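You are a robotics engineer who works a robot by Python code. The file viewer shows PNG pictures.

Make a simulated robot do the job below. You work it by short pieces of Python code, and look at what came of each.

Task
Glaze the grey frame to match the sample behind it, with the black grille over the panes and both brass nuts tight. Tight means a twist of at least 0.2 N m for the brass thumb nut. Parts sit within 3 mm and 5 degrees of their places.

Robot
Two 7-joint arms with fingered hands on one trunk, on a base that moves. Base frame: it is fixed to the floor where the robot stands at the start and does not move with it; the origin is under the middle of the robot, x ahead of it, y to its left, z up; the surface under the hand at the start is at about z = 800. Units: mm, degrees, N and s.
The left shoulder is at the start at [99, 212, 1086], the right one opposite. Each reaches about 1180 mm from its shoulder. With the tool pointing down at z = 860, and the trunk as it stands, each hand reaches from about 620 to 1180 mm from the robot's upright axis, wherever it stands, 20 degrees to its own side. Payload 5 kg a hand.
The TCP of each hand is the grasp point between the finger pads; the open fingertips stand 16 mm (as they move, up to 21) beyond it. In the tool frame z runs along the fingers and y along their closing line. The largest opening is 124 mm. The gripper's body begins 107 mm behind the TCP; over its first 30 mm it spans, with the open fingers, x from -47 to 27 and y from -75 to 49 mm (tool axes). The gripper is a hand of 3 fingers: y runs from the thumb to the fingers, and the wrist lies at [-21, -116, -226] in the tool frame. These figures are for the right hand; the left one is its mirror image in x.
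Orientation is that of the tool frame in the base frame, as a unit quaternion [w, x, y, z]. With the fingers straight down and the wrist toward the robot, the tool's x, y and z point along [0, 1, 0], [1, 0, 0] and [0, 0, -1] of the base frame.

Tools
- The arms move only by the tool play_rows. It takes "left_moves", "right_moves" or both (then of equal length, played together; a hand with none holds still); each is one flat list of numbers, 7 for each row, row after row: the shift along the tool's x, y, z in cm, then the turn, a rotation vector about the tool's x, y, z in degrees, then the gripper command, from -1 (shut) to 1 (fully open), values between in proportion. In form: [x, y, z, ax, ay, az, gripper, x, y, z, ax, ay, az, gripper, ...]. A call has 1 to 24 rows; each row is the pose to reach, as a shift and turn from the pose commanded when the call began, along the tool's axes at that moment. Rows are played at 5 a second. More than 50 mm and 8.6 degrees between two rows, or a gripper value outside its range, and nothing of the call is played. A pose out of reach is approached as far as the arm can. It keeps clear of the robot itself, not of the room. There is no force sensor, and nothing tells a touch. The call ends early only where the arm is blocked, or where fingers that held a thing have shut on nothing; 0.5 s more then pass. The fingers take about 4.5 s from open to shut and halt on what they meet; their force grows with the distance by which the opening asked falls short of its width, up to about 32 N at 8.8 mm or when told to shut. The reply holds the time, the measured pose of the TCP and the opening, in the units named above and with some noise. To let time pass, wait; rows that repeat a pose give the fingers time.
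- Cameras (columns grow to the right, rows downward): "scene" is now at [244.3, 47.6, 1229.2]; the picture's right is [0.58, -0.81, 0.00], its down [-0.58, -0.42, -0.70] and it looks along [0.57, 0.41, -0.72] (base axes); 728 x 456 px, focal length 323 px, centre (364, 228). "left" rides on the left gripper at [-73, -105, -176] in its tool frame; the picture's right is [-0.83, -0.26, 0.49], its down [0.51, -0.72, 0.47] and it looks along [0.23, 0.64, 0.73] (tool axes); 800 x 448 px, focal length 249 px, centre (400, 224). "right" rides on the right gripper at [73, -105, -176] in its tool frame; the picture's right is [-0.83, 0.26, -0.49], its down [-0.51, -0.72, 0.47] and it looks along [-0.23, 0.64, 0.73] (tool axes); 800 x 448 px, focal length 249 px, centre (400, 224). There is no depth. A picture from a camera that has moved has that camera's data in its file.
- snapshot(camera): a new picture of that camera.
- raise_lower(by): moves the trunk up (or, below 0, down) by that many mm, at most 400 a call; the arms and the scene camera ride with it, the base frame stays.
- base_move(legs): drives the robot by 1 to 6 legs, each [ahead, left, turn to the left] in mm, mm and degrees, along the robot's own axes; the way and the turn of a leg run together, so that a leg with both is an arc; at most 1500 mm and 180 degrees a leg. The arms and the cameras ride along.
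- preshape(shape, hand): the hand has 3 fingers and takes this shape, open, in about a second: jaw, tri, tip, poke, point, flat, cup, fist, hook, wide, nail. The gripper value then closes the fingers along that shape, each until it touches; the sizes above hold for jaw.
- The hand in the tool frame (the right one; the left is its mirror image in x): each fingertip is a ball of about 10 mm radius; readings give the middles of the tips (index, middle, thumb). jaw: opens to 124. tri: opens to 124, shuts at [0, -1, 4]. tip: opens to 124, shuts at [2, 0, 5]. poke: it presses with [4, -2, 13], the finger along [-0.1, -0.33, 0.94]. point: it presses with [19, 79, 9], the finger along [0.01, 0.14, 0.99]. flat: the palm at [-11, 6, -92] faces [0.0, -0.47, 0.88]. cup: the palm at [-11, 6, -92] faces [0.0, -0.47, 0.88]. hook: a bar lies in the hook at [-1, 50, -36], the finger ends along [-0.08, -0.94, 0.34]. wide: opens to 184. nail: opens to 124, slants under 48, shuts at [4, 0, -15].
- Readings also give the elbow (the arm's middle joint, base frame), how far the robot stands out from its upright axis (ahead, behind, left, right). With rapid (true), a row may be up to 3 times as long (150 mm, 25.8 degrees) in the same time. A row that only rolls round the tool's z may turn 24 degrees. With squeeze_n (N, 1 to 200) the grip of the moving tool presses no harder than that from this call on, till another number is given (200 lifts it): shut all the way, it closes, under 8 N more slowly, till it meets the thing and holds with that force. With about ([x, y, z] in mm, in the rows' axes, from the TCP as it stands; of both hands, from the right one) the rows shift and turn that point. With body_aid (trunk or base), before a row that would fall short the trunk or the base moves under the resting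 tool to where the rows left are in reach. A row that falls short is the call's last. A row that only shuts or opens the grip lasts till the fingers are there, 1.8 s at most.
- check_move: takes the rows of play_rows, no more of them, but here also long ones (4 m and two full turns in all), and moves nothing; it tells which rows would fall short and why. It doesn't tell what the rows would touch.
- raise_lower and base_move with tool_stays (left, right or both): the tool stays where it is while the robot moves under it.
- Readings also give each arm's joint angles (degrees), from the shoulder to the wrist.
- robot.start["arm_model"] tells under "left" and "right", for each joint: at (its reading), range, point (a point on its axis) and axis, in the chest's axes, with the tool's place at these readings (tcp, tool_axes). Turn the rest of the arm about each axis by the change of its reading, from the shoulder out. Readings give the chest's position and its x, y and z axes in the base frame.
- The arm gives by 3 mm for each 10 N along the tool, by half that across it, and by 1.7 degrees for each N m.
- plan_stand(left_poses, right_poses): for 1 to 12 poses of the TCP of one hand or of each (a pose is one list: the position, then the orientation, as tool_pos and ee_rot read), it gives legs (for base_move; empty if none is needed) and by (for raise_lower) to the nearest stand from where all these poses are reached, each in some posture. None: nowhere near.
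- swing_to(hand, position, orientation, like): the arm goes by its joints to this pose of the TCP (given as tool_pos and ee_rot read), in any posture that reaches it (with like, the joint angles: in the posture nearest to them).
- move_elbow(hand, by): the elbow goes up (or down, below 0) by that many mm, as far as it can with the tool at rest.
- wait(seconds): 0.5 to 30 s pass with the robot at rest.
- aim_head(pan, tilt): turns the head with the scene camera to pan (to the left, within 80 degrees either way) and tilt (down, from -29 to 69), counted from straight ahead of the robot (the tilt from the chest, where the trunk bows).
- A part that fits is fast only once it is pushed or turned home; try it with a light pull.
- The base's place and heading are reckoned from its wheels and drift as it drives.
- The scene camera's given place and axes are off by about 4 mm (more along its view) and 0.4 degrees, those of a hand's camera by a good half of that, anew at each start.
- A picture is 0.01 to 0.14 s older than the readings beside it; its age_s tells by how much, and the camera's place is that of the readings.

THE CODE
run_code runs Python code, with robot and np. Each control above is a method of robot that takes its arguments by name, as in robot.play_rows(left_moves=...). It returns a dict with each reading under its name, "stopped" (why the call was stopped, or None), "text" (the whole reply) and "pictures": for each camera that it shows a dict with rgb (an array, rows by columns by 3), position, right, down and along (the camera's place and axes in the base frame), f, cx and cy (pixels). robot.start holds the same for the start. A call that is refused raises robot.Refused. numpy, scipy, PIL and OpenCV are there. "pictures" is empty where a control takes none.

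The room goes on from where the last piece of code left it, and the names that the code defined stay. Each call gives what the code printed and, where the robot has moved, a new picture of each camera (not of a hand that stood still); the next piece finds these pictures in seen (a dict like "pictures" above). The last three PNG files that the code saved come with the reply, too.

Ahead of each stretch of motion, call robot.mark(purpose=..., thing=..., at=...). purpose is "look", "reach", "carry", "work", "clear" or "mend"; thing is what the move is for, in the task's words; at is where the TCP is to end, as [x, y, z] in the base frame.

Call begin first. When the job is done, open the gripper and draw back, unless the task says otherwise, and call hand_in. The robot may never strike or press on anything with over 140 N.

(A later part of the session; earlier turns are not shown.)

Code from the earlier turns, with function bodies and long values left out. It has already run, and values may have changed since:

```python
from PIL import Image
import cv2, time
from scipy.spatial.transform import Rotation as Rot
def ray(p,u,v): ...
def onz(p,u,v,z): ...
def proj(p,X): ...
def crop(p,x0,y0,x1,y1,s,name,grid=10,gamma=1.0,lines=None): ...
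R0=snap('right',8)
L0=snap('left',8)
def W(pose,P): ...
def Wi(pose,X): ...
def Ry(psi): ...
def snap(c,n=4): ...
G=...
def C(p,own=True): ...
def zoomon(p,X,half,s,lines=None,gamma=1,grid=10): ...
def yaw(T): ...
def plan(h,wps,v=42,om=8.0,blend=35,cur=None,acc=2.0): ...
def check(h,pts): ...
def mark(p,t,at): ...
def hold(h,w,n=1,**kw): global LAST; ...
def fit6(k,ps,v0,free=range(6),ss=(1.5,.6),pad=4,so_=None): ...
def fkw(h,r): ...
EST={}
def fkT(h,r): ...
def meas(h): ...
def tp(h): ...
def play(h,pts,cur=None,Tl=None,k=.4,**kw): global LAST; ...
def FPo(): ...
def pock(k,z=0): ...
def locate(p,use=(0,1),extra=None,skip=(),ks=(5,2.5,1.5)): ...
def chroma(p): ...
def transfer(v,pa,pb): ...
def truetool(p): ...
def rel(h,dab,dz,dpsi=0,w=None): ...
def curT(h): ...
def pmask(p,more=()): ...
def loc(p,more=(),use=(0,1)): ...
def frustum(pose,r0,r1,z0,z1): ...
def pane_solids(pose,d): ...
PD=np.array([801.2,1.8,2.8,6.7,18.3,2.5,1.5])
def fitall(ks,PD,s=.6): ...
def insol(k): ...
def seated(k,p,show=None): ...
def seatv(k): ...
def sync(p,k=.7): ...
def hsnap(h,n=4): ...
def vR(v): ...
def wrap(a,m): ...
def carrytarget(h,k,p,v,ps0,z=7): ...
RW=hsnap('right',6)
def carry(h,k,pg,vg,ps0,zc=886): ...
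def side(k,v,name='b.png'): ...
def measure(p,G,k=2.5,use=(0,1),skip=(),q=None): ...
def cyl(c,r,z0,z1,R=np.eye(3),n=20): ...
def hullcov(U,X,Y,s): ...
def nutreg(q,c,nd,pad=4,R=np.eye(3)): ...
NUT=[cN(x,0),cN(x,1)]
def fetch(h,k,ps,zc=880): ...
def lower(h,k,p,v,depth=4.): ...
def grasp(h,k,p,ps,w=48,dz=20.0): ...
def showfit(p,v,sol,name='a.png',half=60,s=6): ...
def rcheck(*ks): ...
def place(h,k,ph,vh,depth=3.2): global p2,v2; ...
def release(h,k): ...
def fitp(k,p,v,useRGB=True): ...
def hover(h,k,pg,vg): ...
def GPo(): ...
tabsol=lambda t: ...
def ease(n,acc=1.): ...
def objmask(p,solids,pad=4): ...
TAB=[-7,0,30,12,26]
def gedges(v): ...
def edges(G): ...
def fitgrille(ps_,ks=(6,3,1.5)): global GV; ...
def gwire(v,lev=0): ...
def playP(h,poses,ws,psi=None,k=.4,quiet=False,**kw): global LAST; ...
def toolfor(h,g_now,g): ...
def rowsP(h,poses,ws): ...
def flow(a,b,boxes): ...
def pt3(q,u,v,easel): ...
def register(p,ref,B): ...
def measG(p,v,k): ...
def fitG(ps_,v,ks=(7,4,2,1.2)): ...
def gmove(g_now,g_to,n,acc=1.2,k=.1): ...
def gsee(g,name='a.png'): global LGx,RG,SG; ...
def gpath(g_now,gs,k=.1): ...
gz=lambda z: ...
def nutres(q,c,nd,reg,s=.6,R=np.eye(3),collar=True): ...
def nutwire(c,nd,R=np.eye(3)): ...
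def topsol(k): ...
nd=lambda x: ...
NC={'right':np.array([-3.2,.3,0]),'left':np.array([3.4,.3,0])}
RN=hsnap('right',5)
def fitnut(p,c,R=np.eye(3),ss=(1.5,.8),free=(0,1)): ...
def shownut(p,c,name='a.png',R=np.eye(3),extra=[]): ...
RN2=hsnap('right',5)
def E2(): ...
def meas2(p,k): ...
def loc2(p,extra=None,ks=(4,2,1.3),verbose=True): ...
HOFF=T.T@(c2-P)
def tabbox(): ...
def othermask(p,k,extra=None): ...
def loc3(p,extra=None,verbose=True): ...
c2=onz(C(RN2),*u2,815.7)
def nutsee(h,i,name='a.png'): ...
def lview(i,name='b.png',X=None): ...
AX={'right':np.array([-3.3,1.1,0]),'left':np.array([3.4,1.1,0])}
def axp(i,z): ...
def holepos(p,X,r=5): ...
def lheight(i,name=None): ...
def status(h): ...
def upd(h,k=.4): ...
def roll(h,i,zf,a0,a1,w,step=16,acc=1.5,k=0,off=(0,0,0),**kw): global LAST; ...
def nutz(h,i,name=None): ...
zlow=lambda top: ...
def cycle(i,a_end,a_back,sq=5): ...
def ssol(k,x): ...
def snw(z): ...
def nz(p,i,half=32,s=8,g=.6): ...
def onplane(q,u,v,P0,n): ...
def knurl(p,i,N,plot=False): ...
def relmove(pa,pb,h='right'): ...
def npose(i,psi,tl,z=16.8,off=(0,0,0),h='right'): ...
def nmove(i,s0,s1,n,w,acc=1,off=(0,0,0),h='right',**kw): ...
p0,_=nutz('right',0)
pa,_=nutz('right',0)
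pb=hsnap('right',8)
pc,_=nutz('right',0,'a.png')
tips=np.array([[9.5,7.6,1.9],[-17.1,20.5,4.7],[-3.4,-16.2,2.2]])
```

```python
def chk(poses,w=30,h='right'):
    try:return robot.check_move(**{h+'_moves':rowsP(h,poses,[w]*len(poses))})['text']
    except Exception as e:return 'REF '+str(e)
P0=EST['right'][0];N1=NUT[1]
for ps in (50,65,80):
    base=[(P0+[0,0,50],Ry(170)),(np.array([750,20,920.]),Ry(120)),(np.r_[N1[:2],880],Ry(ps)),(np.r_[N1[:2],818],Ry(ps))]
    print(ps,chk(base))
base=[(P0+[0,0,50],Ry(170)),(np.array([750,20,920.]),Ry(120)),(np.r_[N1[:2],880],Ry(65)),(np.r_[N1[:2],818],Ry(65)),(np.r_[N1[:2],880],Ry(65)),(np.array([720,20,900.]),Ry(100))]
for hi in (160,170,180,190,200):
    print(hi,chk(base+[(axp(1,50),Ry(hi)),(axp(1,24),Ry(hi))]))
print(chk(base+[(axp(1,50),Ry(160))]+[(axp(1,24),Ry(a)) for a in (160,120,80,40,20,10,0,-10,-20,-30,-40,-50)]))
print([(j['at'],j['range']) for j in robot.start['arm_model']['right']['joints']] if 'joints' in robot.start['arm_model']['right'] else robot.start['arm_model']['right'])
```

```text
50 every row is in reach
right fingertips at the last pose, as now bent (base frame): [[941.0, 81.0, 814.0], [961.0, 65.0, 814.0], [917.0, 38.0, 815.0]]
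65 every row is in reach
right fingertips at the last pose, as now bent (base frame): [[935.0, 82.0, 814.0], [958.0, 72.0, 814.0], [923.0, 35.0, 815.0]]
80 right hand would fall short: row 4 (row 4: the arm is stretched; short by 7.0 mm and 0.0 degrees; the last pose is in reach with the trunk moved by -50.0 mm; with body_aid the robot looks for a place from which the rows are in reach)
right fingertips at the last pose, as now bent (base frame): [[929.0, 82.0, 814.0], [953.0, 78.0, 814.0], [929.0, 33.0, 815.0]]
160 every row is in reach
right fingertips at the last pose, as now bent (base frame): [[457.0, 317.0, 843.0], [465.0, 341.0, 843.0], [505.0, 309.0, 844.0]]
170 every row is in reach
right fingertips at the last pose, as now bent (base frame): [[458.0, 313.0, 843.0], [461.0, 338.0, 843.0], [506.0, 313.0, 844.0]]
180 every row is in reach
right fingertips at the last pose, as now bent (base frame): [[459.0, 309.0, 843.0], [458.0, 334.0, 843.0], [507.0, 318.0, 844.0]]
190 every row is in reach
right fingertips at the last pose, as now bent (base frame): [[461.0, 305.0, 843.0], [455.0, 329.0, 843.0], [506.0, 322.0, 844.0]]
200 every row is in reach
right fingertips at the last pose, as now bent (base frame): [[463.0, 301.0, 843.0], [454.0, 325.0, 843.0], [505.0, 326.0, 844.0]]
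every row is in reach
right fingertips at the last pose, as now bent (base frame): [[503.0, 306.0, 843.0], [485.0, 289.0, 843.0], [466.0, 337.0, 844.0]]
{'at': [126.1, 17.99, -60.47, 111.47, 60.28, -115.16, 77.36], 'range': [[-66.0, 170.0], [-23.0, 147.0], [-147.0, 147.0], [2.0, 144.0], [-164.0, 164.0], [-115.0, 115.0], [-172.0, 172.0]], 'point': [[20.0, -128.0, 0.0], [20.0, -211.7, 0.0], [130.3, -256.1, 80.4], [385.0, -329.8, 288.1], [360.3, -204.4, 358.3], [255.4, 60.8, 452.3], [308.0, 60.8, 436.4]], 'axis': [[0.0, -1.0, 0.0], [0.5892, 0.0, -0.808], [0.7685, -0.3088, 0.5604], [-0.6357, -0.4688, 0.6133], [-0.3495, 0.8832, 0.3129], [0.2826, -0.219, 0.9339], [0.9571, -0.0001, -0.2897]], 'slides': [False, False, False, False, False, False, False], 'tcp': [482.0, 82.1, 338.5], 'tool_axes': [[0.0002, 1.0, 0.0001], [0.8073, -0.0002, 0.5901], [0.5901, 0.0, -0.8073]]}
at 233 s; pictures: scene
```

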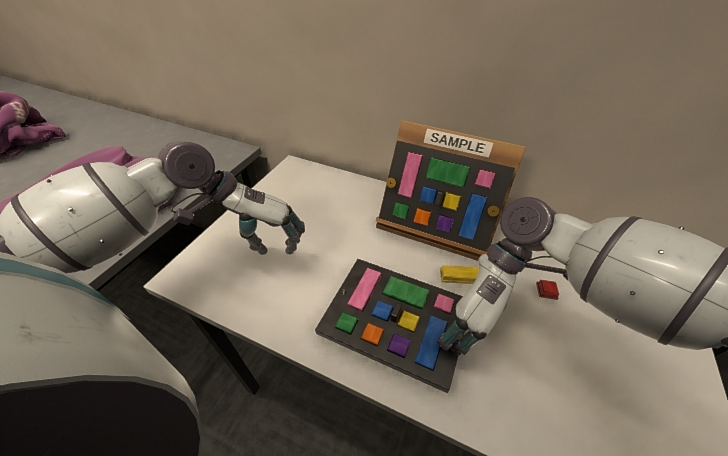

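```python
out=[]
for nm in ['S0','S1','S4','S5','S6','R0','R1','RN','RN2','RS','RG','RW']:
    p=globals().get(nm)
    if isinstance(p,dict) and 'rgb' in p:
        try:
            q=C(p);u=proj(q,NUT[1]);print(nm,np.round(q['position']),u.round(),np.linalg.norm(q['position']-NUT[1]).round())
            if 20<u[0]<p['rgb'].shape[1]-20 and 10<u[1]<440:out.append((nm,p,u))
        except Exception as e:print(nm,e)
ims=[]
for nm,p,u in out[:8]:
    im=cv2.getRectSubPix(np.clip(p['rgb'],0,255).astype(np.uint8),(110,110),(float(u[0]),float(u[1])));im=cv2.resize(im,None,fx=4,fy=4,interpolation=cv2.INTER_CUBIC);cv2.putText(im,nm,(5,20),0,.7,(255,0,0),2);ims.append(im)
while len(ims)%4:ims.append(ims[0]*0)
Image.fromarray(np.vstack([np.hstack(ims[i:i+4]) for i in range(0,len(ims),4)])).save('a.png')
```

```text
S0 [ 245.   45. 1226.] [543. 177.] 810.0
S1 [ 177.   45. 1451.] [517. 231.] 999.0
S4 [ 176.   45. 1452.] [517. 231.] 1000.0
S5 [ 176.   45. 1452.] [517. 231.] 1000.0
S6 [ 176.   46. 1451.] [517. 231.] 999.0
R0 [ 570.  156. 1260.] [379. 224.] 594.0
R1 [ 571.  156. 1259.] [380. 224.] 594.0
RN [ 620. -126. 1019.] [582. 433.] 424.0
RN2 [ 620. -126.  992.] [608. 434.] 412.0
RG [ 535.  -99. 1063.] [496. 232.] 503.0
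RW [ 536.  -99. 1063.] [497. 232.] 503.0
at 233 s; pictures: a.png
```

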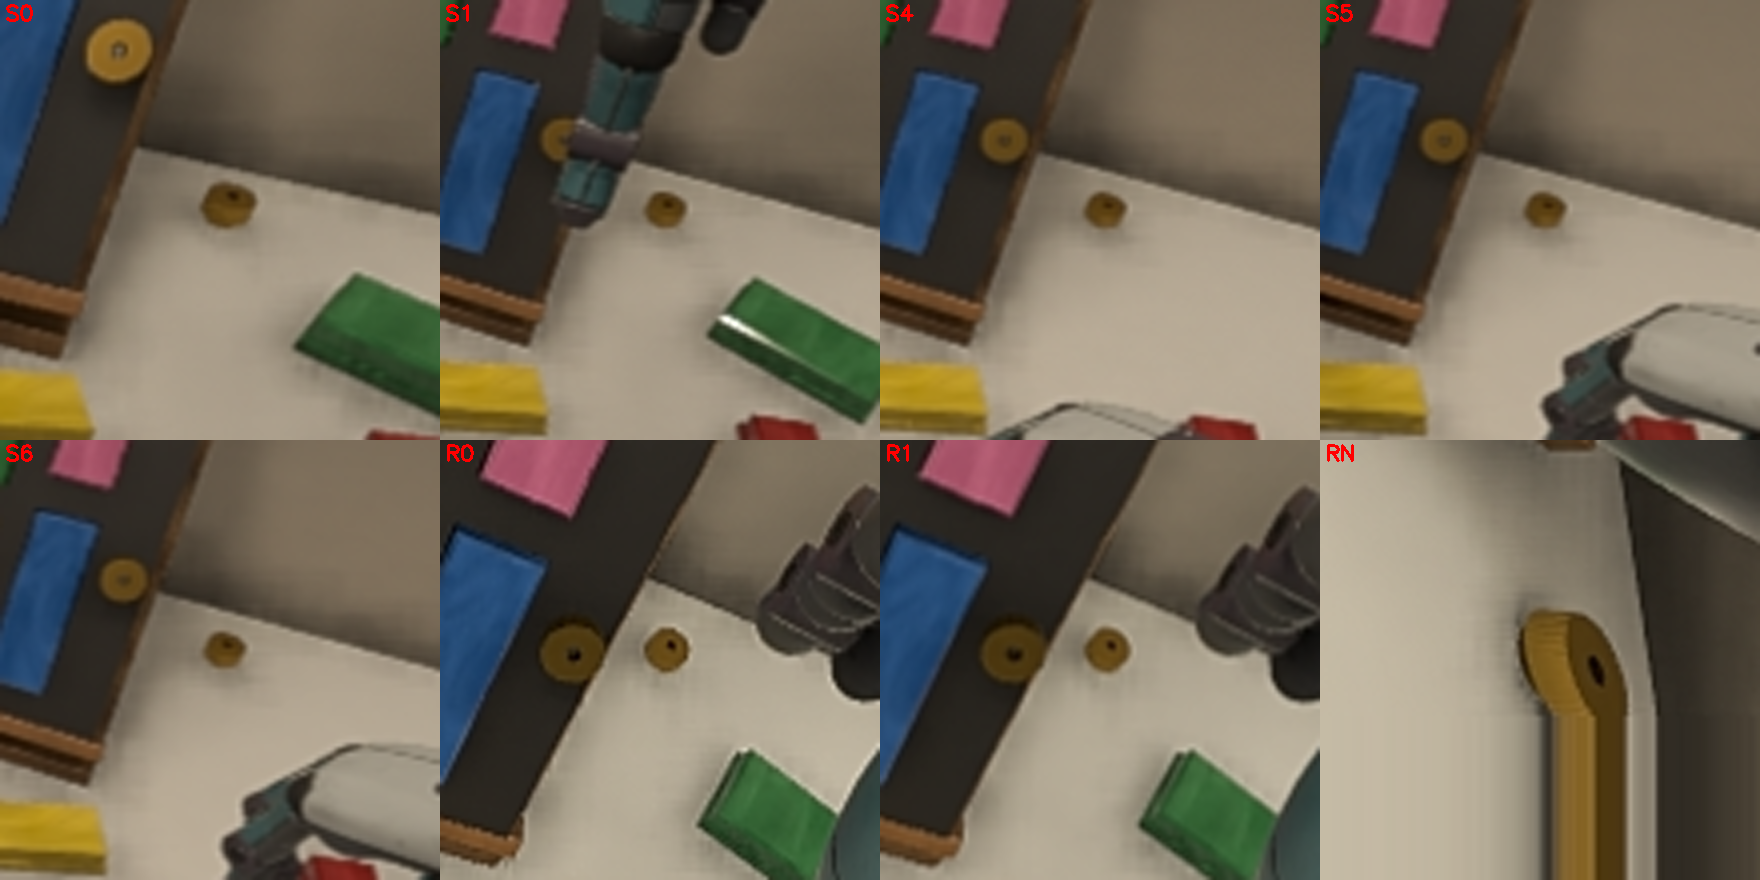

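```python
im=np.clip(RW['rgb'],0,255).astype(np.uint8);Image.fromarray(im).save('a.png')
x0,y0,x1,y1=400,110,560,290
I=cv2.resize((255*(im[y0:y1,x0:x1]/255)**.7).astype(np.uint8),None,fx=6,fy=6,interpolation=cv2.INTER_CUBIC)
for x in range(x0,x1,20):cv2.putText(I,str(x),((x-x0)*6+3,14),0,.45,(255,0,0),1);cv2.line(I,((x-x0)*6+3,0),((x-x0)*6+3,8),(255,0,0))
for y in range(120,y1,20):cv2.putText(I,str(y),(10,(y-y0)*6+8),0,.45,(255,0,0),1);cv2.line(I,(0,(y-y0)*6+3),(8,(y-y0)*6+3),(255,0,0))
Image.fromarray(I).save('b.png')
```

```text
at 233 s; pictures: a.png, b.png
```

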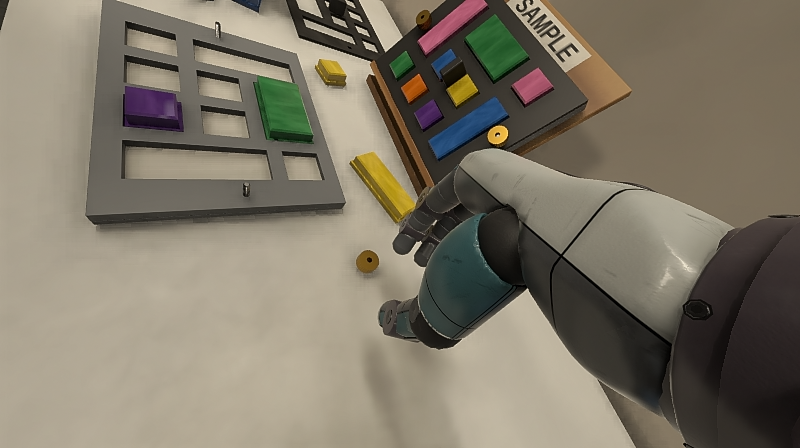

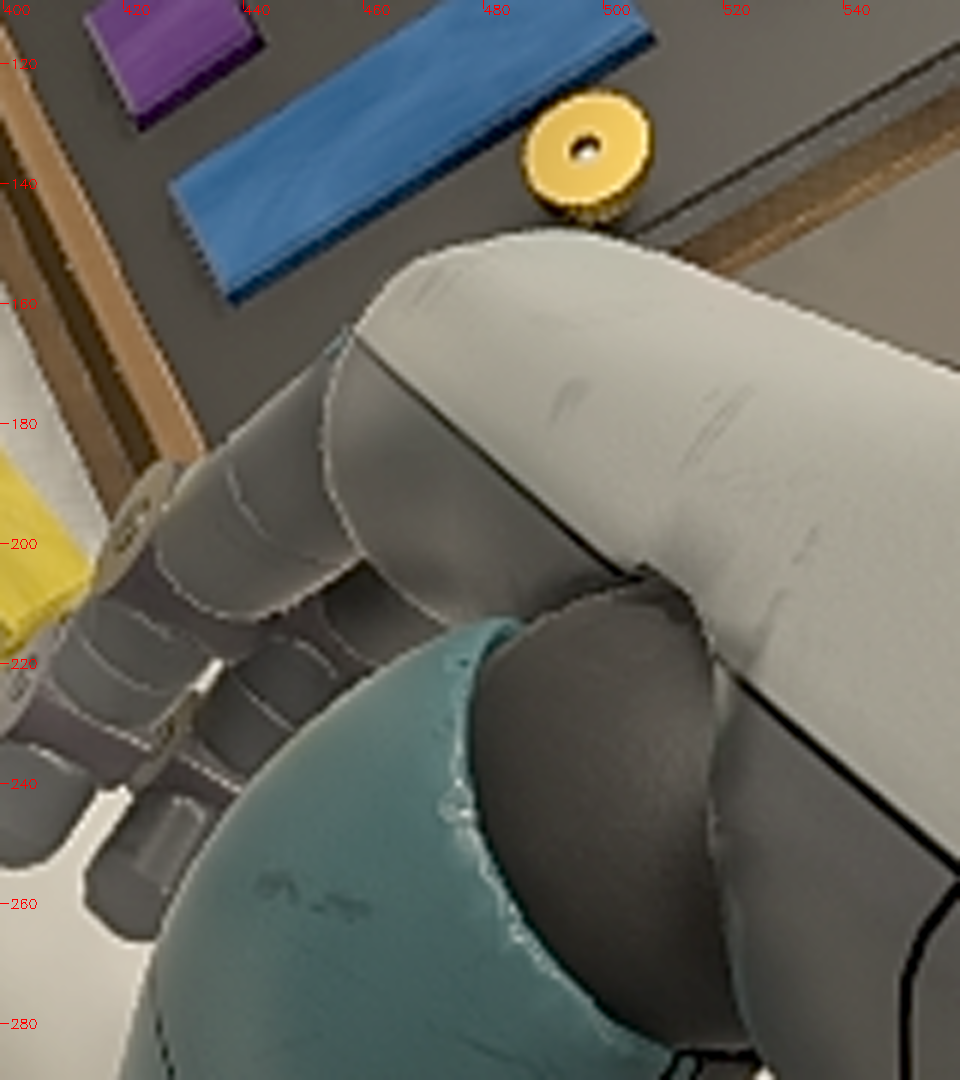

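```python
print(TAB)
Sn=snap('scene',6);crop(Sn,220,120,320,200,10,'a.png',gamma=.5)
crop(RN,440,0,800,448,2,'b.png',grid=40,gamma=.6)
crop(pc,400,0,720,200,4,'c.png',grid=20,gamma=.5)
print(Wi(FPo(),NUT[1]))
```

```text
[-7, 0, 30, 12, 26]
[ 394.03 -213.89  -16.56]
at 233 s; pictures: a.png, b.png, c.png
```

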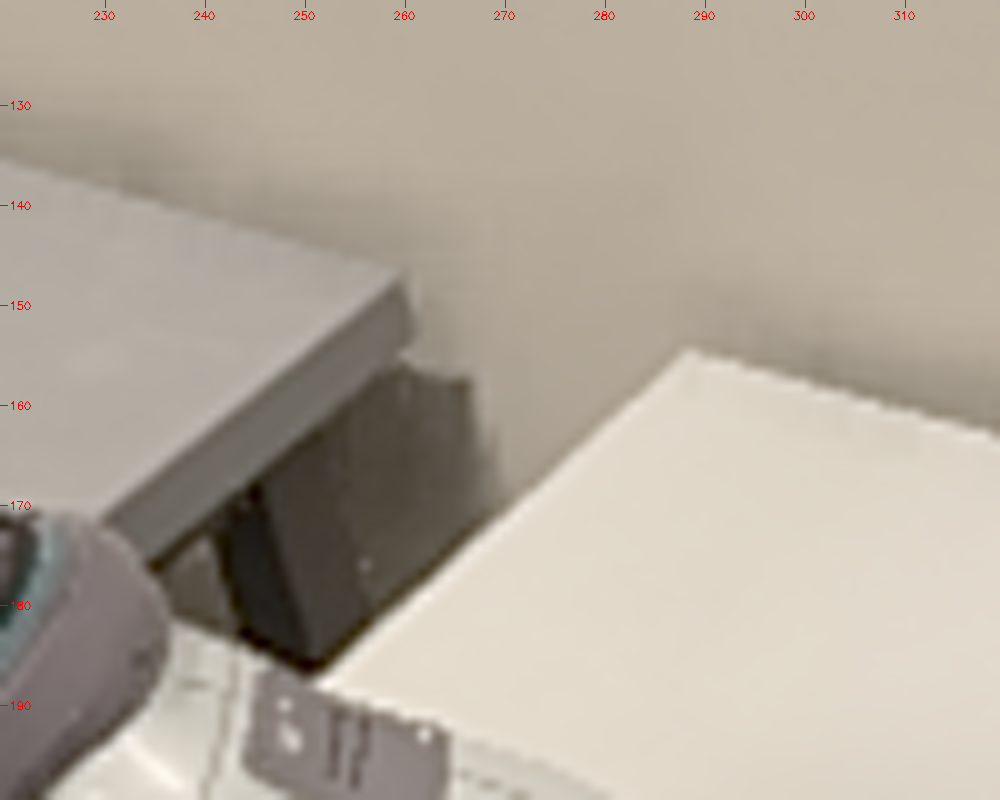

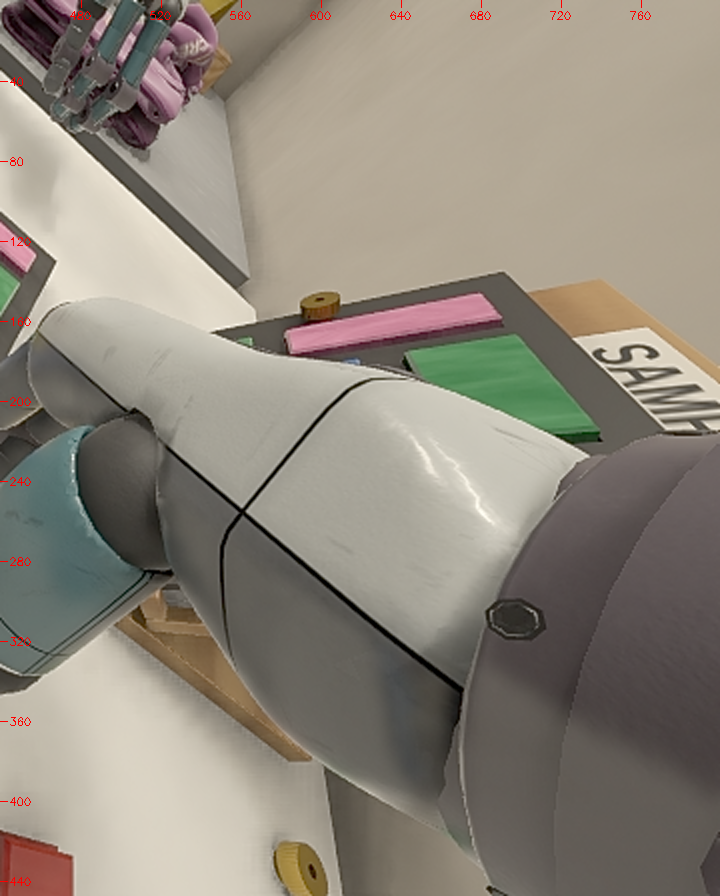

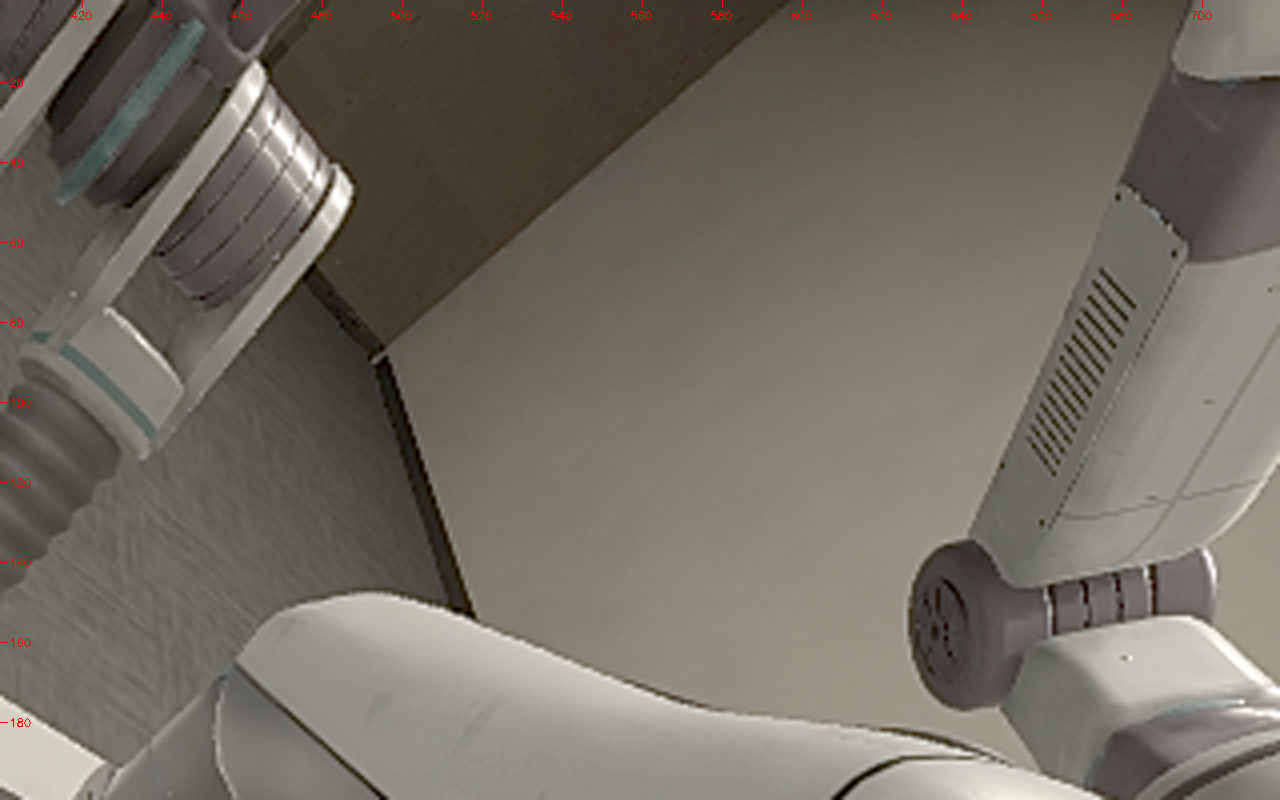

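```python
q=C(Sn);n=Wi(FPo(),NUT[1])
print('table corner',Wi(FPo(),onz(q,288.3,154.4,801))-n,Wi(FPo(),onz(q,319,163,801))-n)
print('wall foot?',Wi(FPo(),onz(q,266,157.5,0))-n,Wi(FPo(),onz(q,269.5,169,0))-n)
for u in [(258,147),(221,135.5)]:
    for z in (700,750,800):print('grey',z,Wi(FPo(),onz(q,*u,z))-n)
q=C(RN)
for u in [(586,379),(595,379),(500,313),(603,400),(609,444)]:print(u,Wi(FPo(),onz(q,*u,801))-n)
Image.fromarray(np.clip(hsnap('left',6)['rgb'],0,255).astype(np.uint8)).save('a.png')
Image.fromarray((255*(np.clip(R0['rgb'],0,255)/255)**.7).astype(np.uint8)).save('b.png')
Image.fromarray((255*(np.clip(L0['rgb'],0,255)/255)**.7).astype(np.uint8)).save('c.png')
```

```text
table corner [ 55.28 794.46  -0.09] [ 54.65 666.67  -0.09]
wall foot? [ 931.32 1746.59 -801.09] [ 814.56 1628.01 -801.09]
grey 700 [ 173.5  1047.53 -101.09]
grey 750 [112.28 986.61 -51.09]
grey 800 [ 51.05 925.68  -1.09]
grey 700 [ 181.9  1258.03 -101.09]
grey 750 [ 120.12 1183.09  -51.09]
grey 800 [  58.33 1108.15   -1.09]
(586, 379) [18.82 67.68 -0.09]
(595, 379) [38.54 77.68 -0.09]
(500, 313) [-138.25   66.21   -0.09]
(603, 400) [49.83 57.07 -0.09]
(609, 444) [48.98  9.44 -0.09]
at 233 s; pictures: a.png, b.png, c.png
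```

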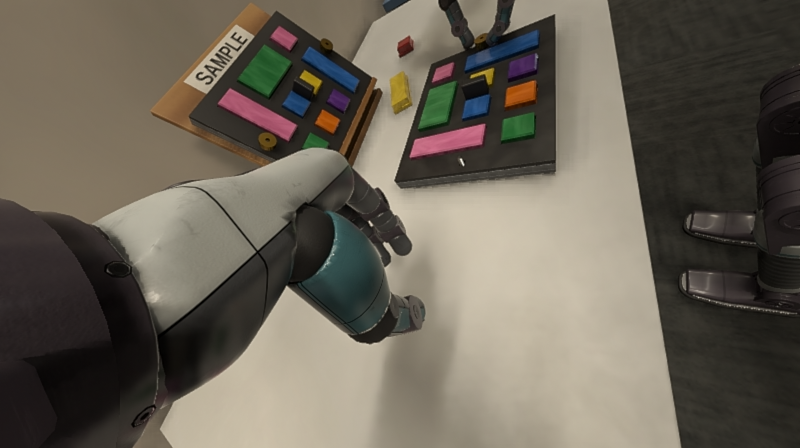

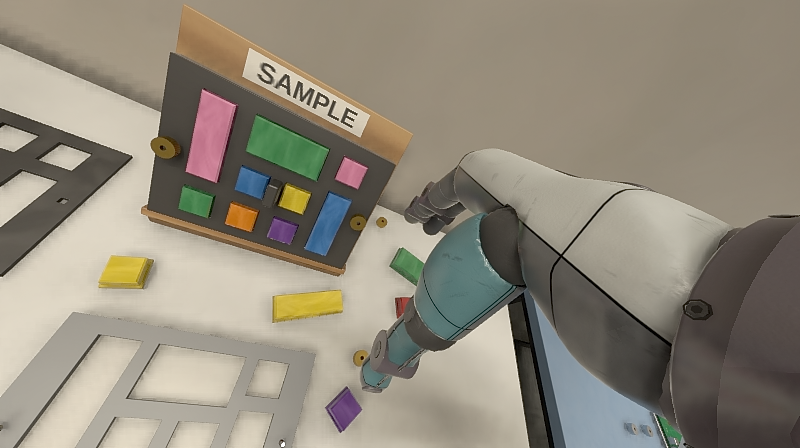

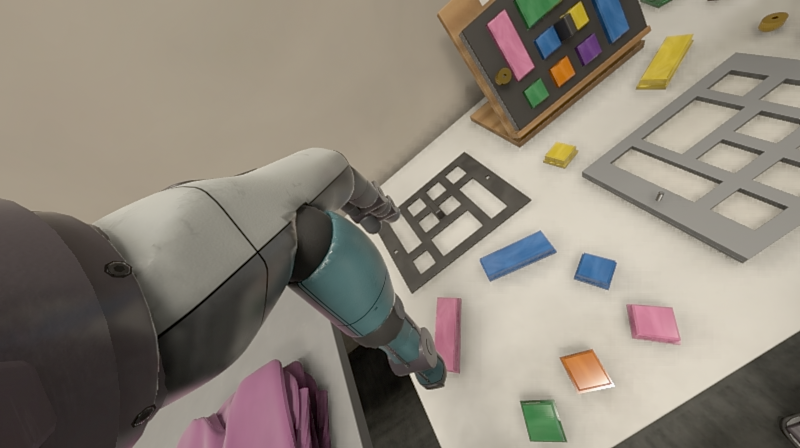

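```python
q=C(pc)
for u in [(494.5,91),(513.5,151),(476,70)]:print('floor line',Wi(FPo(),onz(q,*u,0))-n)
cand=[]
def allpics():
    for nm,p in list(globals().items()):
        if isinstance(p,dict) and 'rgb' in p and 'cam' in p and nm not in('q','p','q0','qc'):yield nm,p
q=C(RN);o=Wi(FPo(),q['position'])-n
for u in [(552.5,49),(598,3)]:
    d=Wi(FPo(),q['position']+ray(q,*u))-n-o;print(u,o,d/d[1],[ (o+d/d[1]*(b-o[1])).round() for b in(2000,2500,3000)])
bL=(Wi(FPo(),onz(C(pc),513.5,151,0))-n)[1]
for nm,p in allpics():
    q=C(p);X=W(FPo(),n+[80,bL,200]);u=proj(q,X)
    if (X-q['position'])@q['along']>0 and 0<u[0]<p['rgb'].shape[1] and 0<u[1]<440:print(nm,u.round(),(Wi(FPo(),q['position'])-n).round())
```

```text
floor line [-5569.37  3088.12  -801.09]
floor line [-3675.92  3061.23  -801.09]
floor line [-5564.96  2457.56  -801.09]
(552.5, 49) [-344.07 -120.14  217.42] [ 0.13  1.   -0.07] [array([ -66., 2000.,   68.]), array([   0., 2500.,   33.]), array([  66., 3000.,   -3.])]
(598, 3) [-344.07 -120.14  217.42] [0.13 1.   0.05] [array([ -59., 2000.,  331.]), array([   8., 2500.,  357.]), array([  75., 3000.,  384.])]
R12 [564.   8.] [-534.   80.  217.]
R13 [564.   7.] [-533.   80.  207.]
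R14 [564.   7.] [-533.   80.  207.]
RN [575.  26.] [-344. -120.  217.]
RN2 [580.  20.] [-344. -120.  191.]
at 233 s; pictures: none, as the robot has not moved
```

```python
q=C(Sn)
P,T=EST['left'];L=[[P+T@[10,y,z] for z in(20,-260)] for y in(-100,-50,0,50)]+[[P+T@[10,y,z] for y in(-150,75)] for z in(0,-50,-100,-150,-200,-250)]
a=crop(q,150,130,320,270,6,None,grid=0,gamma=.7,lines=L)
P,T=truetool(pc);L=[[P+T@[x,35,z] for z in(20,-150)] for x in(-50,-25,0,25)]+[[P+T@[x,35,z] for x in(-50,25)] for z in(0,-50,-100,-150)]+[[P+T@[x,-116,z] for z in(-200,-260)] for x in(-75,-50,-25,0,25)]
b=crop(q,425,185,575,360,5,None,grid=0,gamma=.7,lines=L)
Image.fromarray(a).save('a.png');Image.fromarray(b).save('b.png')
```

```text
at 233 s; pictures: a.png, b.png
```

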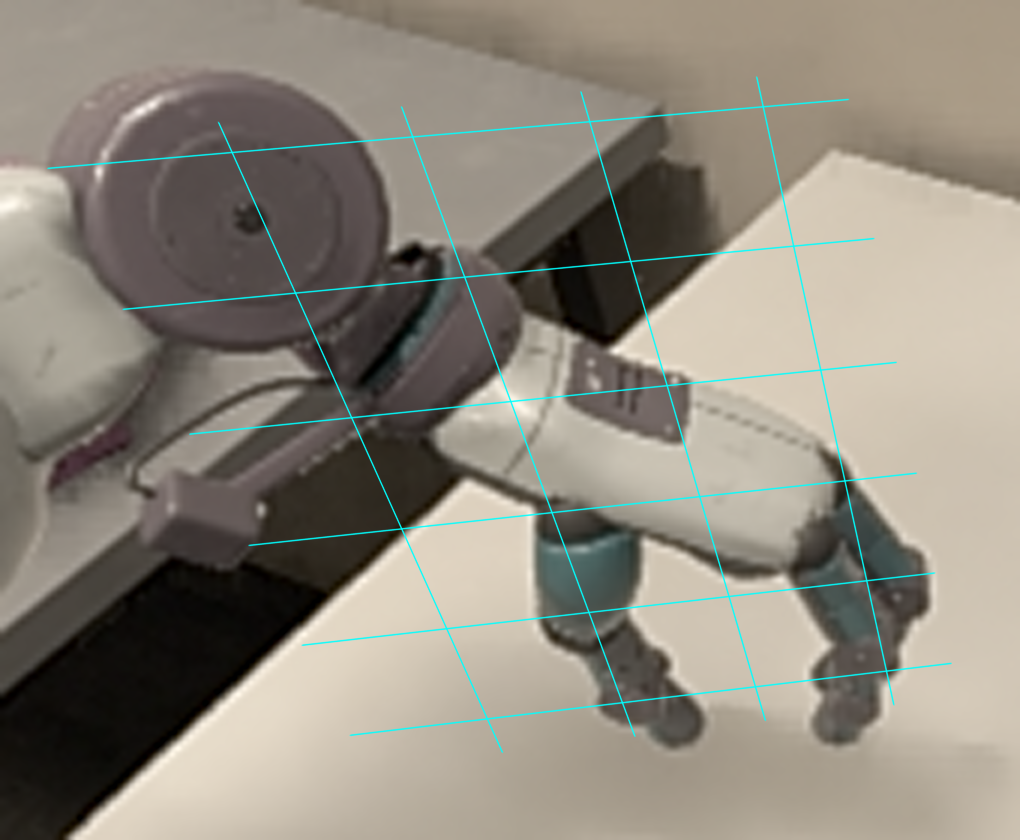

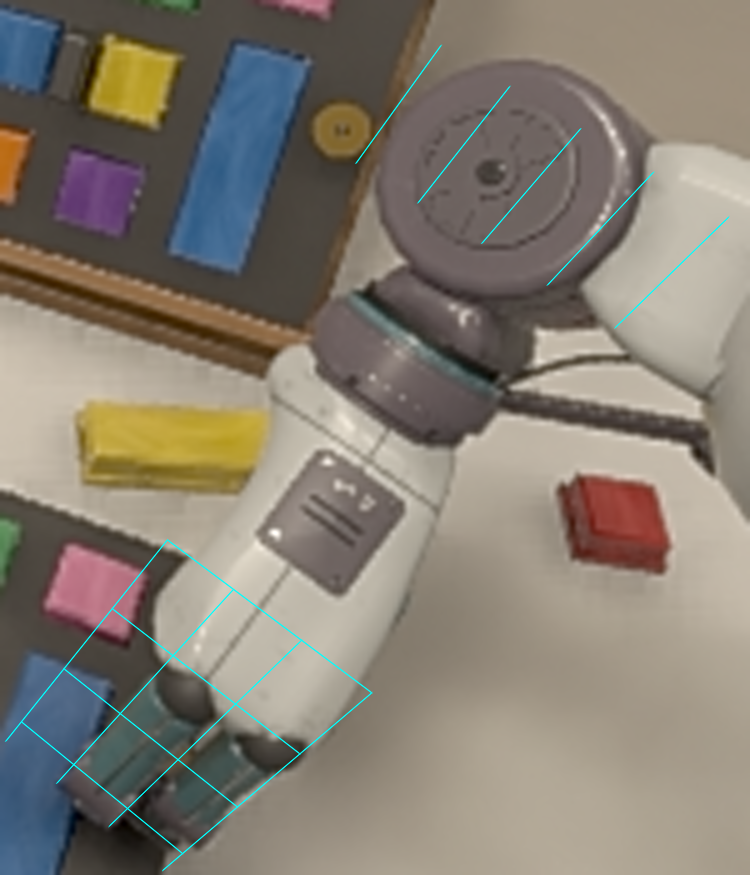

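```python
P0=EST['right'][0];N1=NUT[1].copy();gp=np.r_[N1[:2],PD[0]+17.8]-Ry(70)@NC['right']
hv=gp+W([0,0,0,G['fa']],[-22,-8,32])
print(chk([(P0+[0,0,50],Ry(170)),(np.array([750,0,900.]),Ry(110)),(hv,Ry(70)),(gp,Ry(70))]))
pts=plan('right',[(P0[0]+3,P0[1]-1,P0[2]+45,176,36,16),(660,5,900,135,38),(830,-5,885,85,38),(*hv,70,38,28)],blend=25)
print(pts.round(1));check('right',pts)
```

```text
every row is in reach
right fingertips at the last pose, as now bent (base frame): [[930.0, 83.0, 815.0], [954.0, 75.0, 815.0], [922.0, 35.0, 816.0]]
[[532.5  63.4 846.5 176.   27.8]
 [533.3  63.1 858.4 176.   30.2]
 [536.2  62.  875.9 175.4  33.7]
 [557.1  52.4 889.7 168.8  36.3]
 [581.3  41.3 892.1 160.9  36.7]
 [605.5  30.1 894.5 152.9  37.1]
 [629.6  19.  897.  145.   37.5]
 [654.1   9.  898.8 137.   37.9]
 [680.1   3.9 898.2 129.1  38. ]
 [707.1   2.2 895.8 121.2  38. ]
 [734.1   0.6 893.5 113.2  38. ]
 [761.1  -0.9 891.1 105.3  38. ]
 [788.1  -2.5 888.7  97.3  38. ]
 [815.4  -3.5 886.   89.4  38. ]
 [844.9   4.7 878.6  82.3  38. ]
 [867.3  18.5 869.3  78.1  38. ]
 [889.4  32.5 860.   74.1  38. ]
 [906.   43.  853.   71.   38. ]
 [911.5  46.5 850.6  70.   38. ]]
19 rows: every row is in reach
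right fingertips at the last pose, as now bent (base frame): [[910.0, 71.0, 847.0], [933.0, 63.0, 847.0], [902.0, 23.0, 848.0]]
at 233 s; pictures: scene
```

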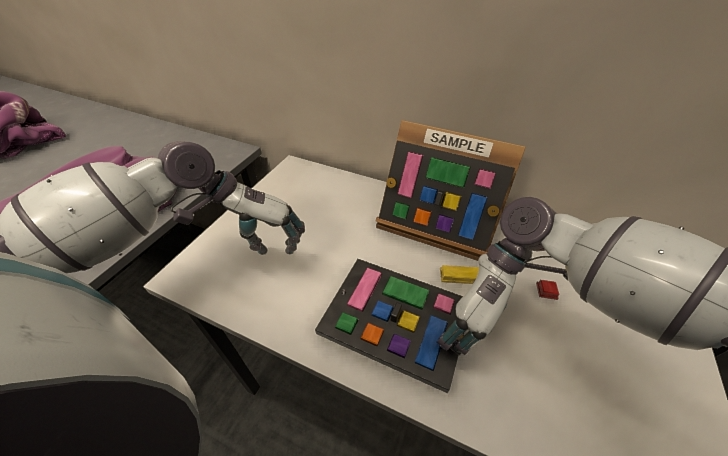

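```python
mark('reach','brass nut',gp);play('right',pts)
RM=hsnap('right',6);RM['d']=np.zeros(6)
cM=fitnut(RM,np.r_[N1[:2],PD[0]],ss=(3,1.5,.8));print(cM,truetool(RM)[0],EST['right'][0]);shownut(RM,cM,'a.png')
```

```text
meas-cmd [-0.86 -1.91  1.24] [ 0.1   0.3  -0.11]
right t 237.5 stop None read-cmd [ 0.   -1.73  1.66] psi 70.0 -0.15 w 35.7 [[9.2, 29.3, 4.8], [-15.6, 28.4, 5.0], [0.1, -28.6, 4.6]] q [ 99.  13. -94.  46. 114. -48. -49.]
[935.12  57.8  800.84] [911.1   45.1  851.73] [911.2   45.73 851.14]
at 238 s; pictures: scene, right, a.png
```

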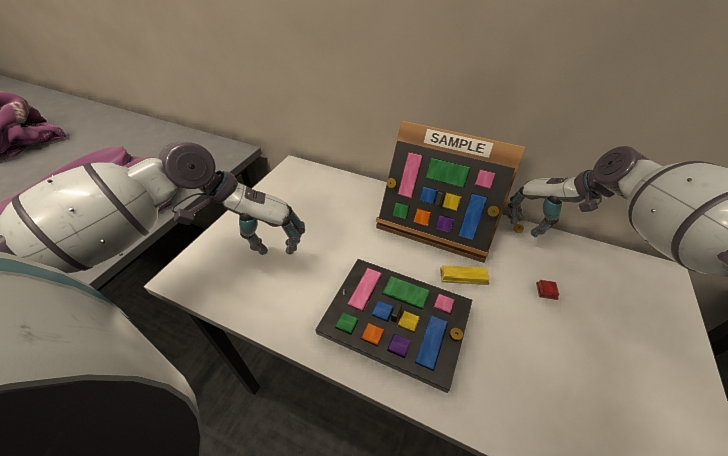

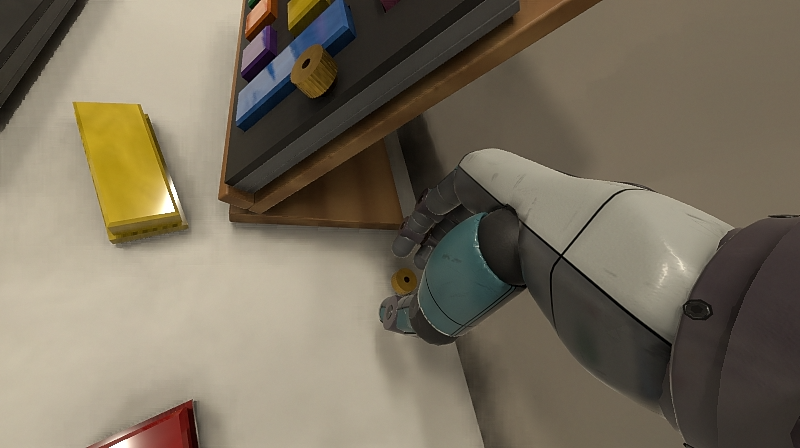

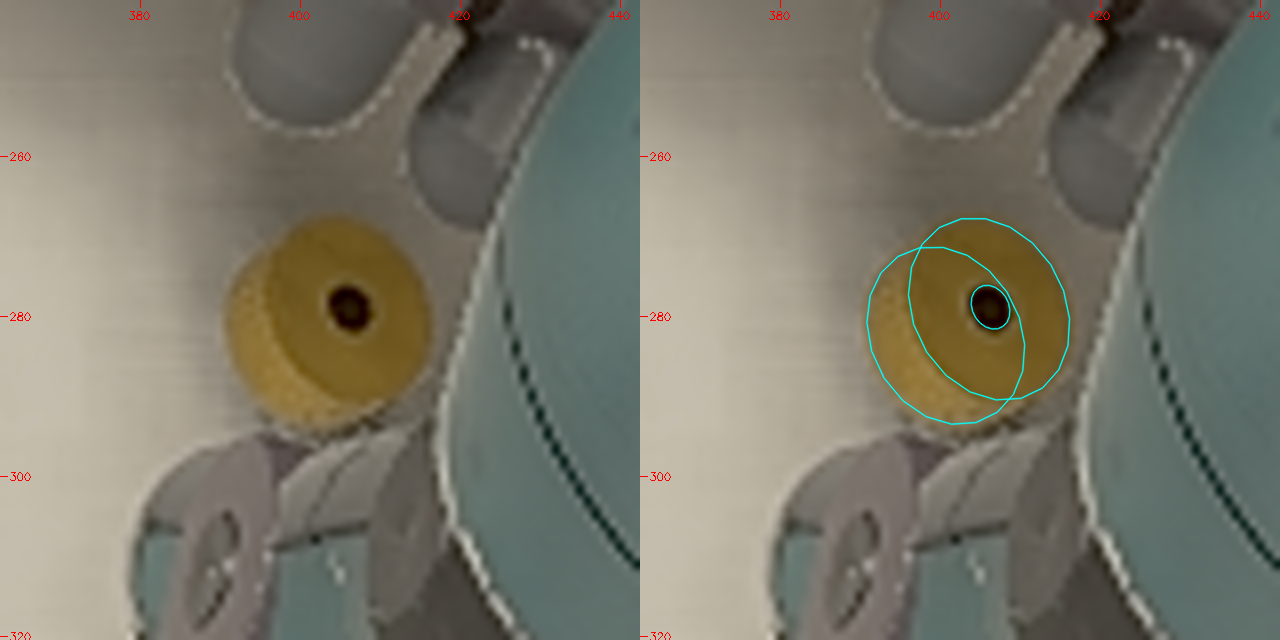

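```python
q=C(RM);print([ (Wi(FPo(),onz(q,*u,800.85))-Wi(FPo(),cM)).round(1) for u in[(457,345),(484,447),(398,133),(232,221),(400,229)]])
sync(RM,.6)
gp=np.r_[cM[:2],PD[0]+17.8]-Ry(70)@NC['right']
pts=plan('right',[(gp[0],gp[1],gp[2]+20,70,38,14),(*gp,70,38,9)],blend=8,acc=1.5);print(pts.round(1));check('right',pts)
mark('reach','brass nut',gp);play('right',pts)
RM2=hsnap('right',6);RM2['d']=np.zeros(6)
cM2=fitnut(RM2,cM);P,T=truetool(RM2);print(cM2,P,EST['right'][0],'nut in tool',T.T@(cM2-P));shownut(RM2,cM2,'a.png')
P,T=truetool(RN2);print('first nut was',T.T@(c2-P))
```

```text
[array([ 54.6, -70.6,   0. ]), array([  52.4, -155.4,    0. ]), array([ 56.5, 240.9,   0. ]), array([-152.7,   65.1,    0. ]), array([17. , 65.9,  0. ])]
[[914.2  47.3 849.6  69.9  38. ]
 [923.2  53.  844.   70.   38. ]
 [930.7  57.8 837.3  70.   38. ]
 [932.   58.6 829.   70.   38. ]
 [932.   58.6 821.2  70.   38. ]
 [932.   58.6 818.6  70.   38. ]]
6 rows: every row is in reach
right fingertips at the last pose, as now bent (base frame): [[933.0, 90.0, 814.0], [956.0, 81.0, 814.0], [921.0, 32.0, 815.0]]
 meas-cmd [-0.39  0.2   0.04] [ 0.07 -0.35  0.02]
right t 239.2 stop None read-cmd [-1.46  1.31  1.24] psi 70.0 0.08 w 35.7 [[9.2, 29.3, 4.8], [-15.6, 28.4, 5.0], [0.1, -28.6, 4.6]] q [ 96.   6. -91.  32. 115. -50. -58.]
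[936.53  56.72 800.84] [933.49  58.08 818.43] [931.86  58.69 818.66] nut in tool [-3.2  -0.29 17.6 ]
first nut was [-3.41  1.3   2.47]
at 239 s; pictures: scene, right, a.png
```

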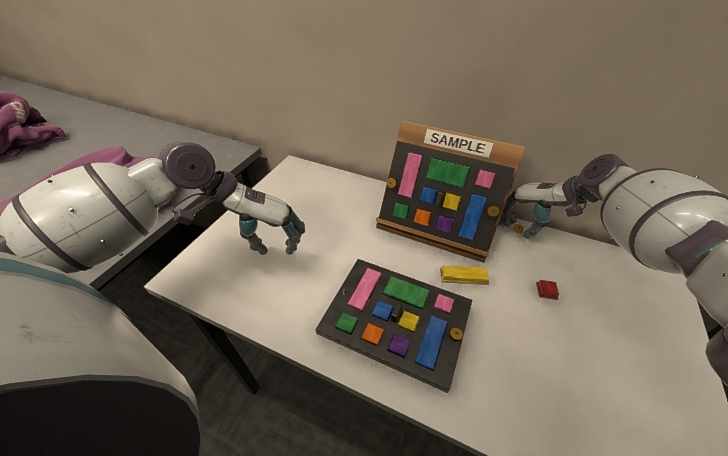

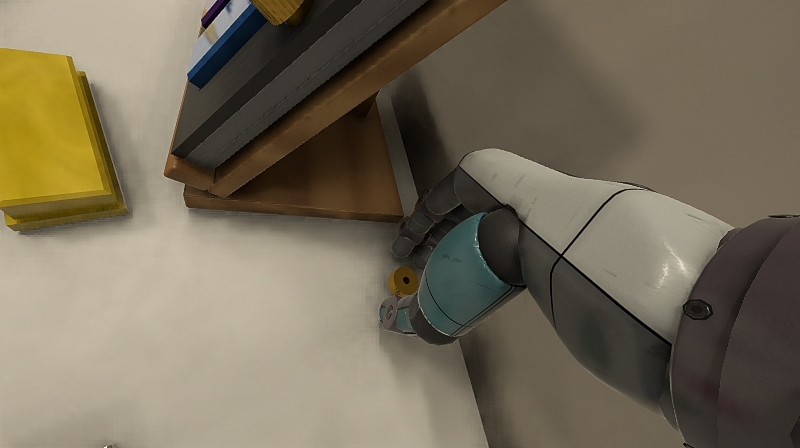

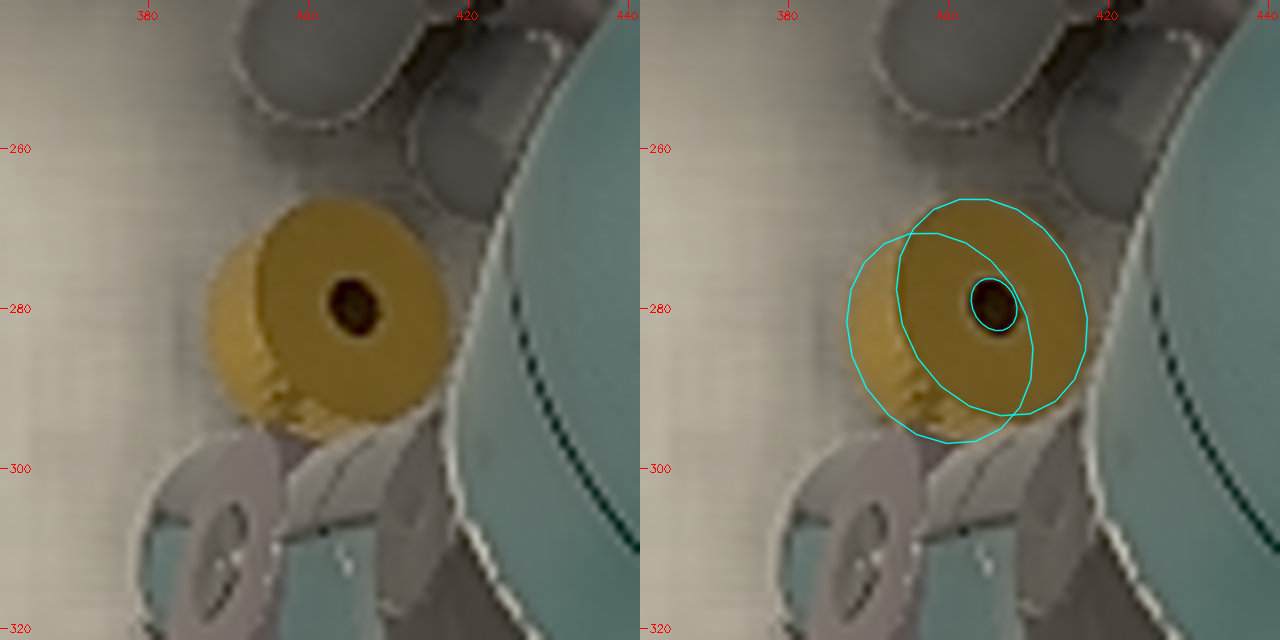

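```python
hold('right',0,1,squeeze_n=8)
RM3=hsnap('right',6);RM3['d']=np.zeros(6);P,T=truetool(RM3);X=P+T@HOFF;u=holepos(RM3,X);print(u,proj(C(RM3),X));shownut(RM3,X-[0,0,14.8],'a.png')
P0=EST['right'][0]
base=[(P0+[0,0,30],Ry(70)),(np.array([850,0,880.]),Ry(80)),(np.array([700,20,900.]),Ry(115)),(np.array([600,150,900.]),Ry(160))]
for hi in (205,212,220,228,236):
    print(hi,chk(base+[(axp(1,60),Ry(hi)),(axp(1,22),Ry(hi))],0)[:230])
```

```text
right t 240.6 stop None read-cmd [-1.26  1.21  0.94] psi 70.0 0.08 w 15.1 [[7.6, 14.9, 5.3], [-15.3, 18.0, 5.8], [-0.4, -19.8, 3.1]] q [ 96.   6. -91.  32. 115. -50. -58.]
[406.93 279.08] [406.61 277.88]
205 every row is in reach
right fingertips at the last pose, as now bent (base frame): [[472.0, 304.0, 840.0], [460.0, 325.0, 840.0], [500.0, 327.0, 842.0]]
212 every row is in reach
right fingertips at the last pose, as now bent (base frame): [[474.0, 303.0, 840.0], [460.0, 322.0, 840.0], [499.0, 329.0, 842.0]]
220 every row is in reach
right fingertips at the last pose, as now bent (base frame): [[476.0, 302.0, 840.0], [459.0, 319.0, 840.0], [497.0, 331.0, 842.0]]
228 every row is in reach
right fingertips at the last pose, as now bent (base frame): [[478.0, 302.0, 840.0], [460.0, 315.0, 840.0], [495.0, 333.0, 842.0]]
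236 every row is in reach
right fingertips at the last pose, as now bent (base frame): [[480.0, 301.0, 840.0], [460.0, 312.0, 840.0], [493.0, 335.0, 842.0]]
at 241 s; pictures: scene, right, a.png
```

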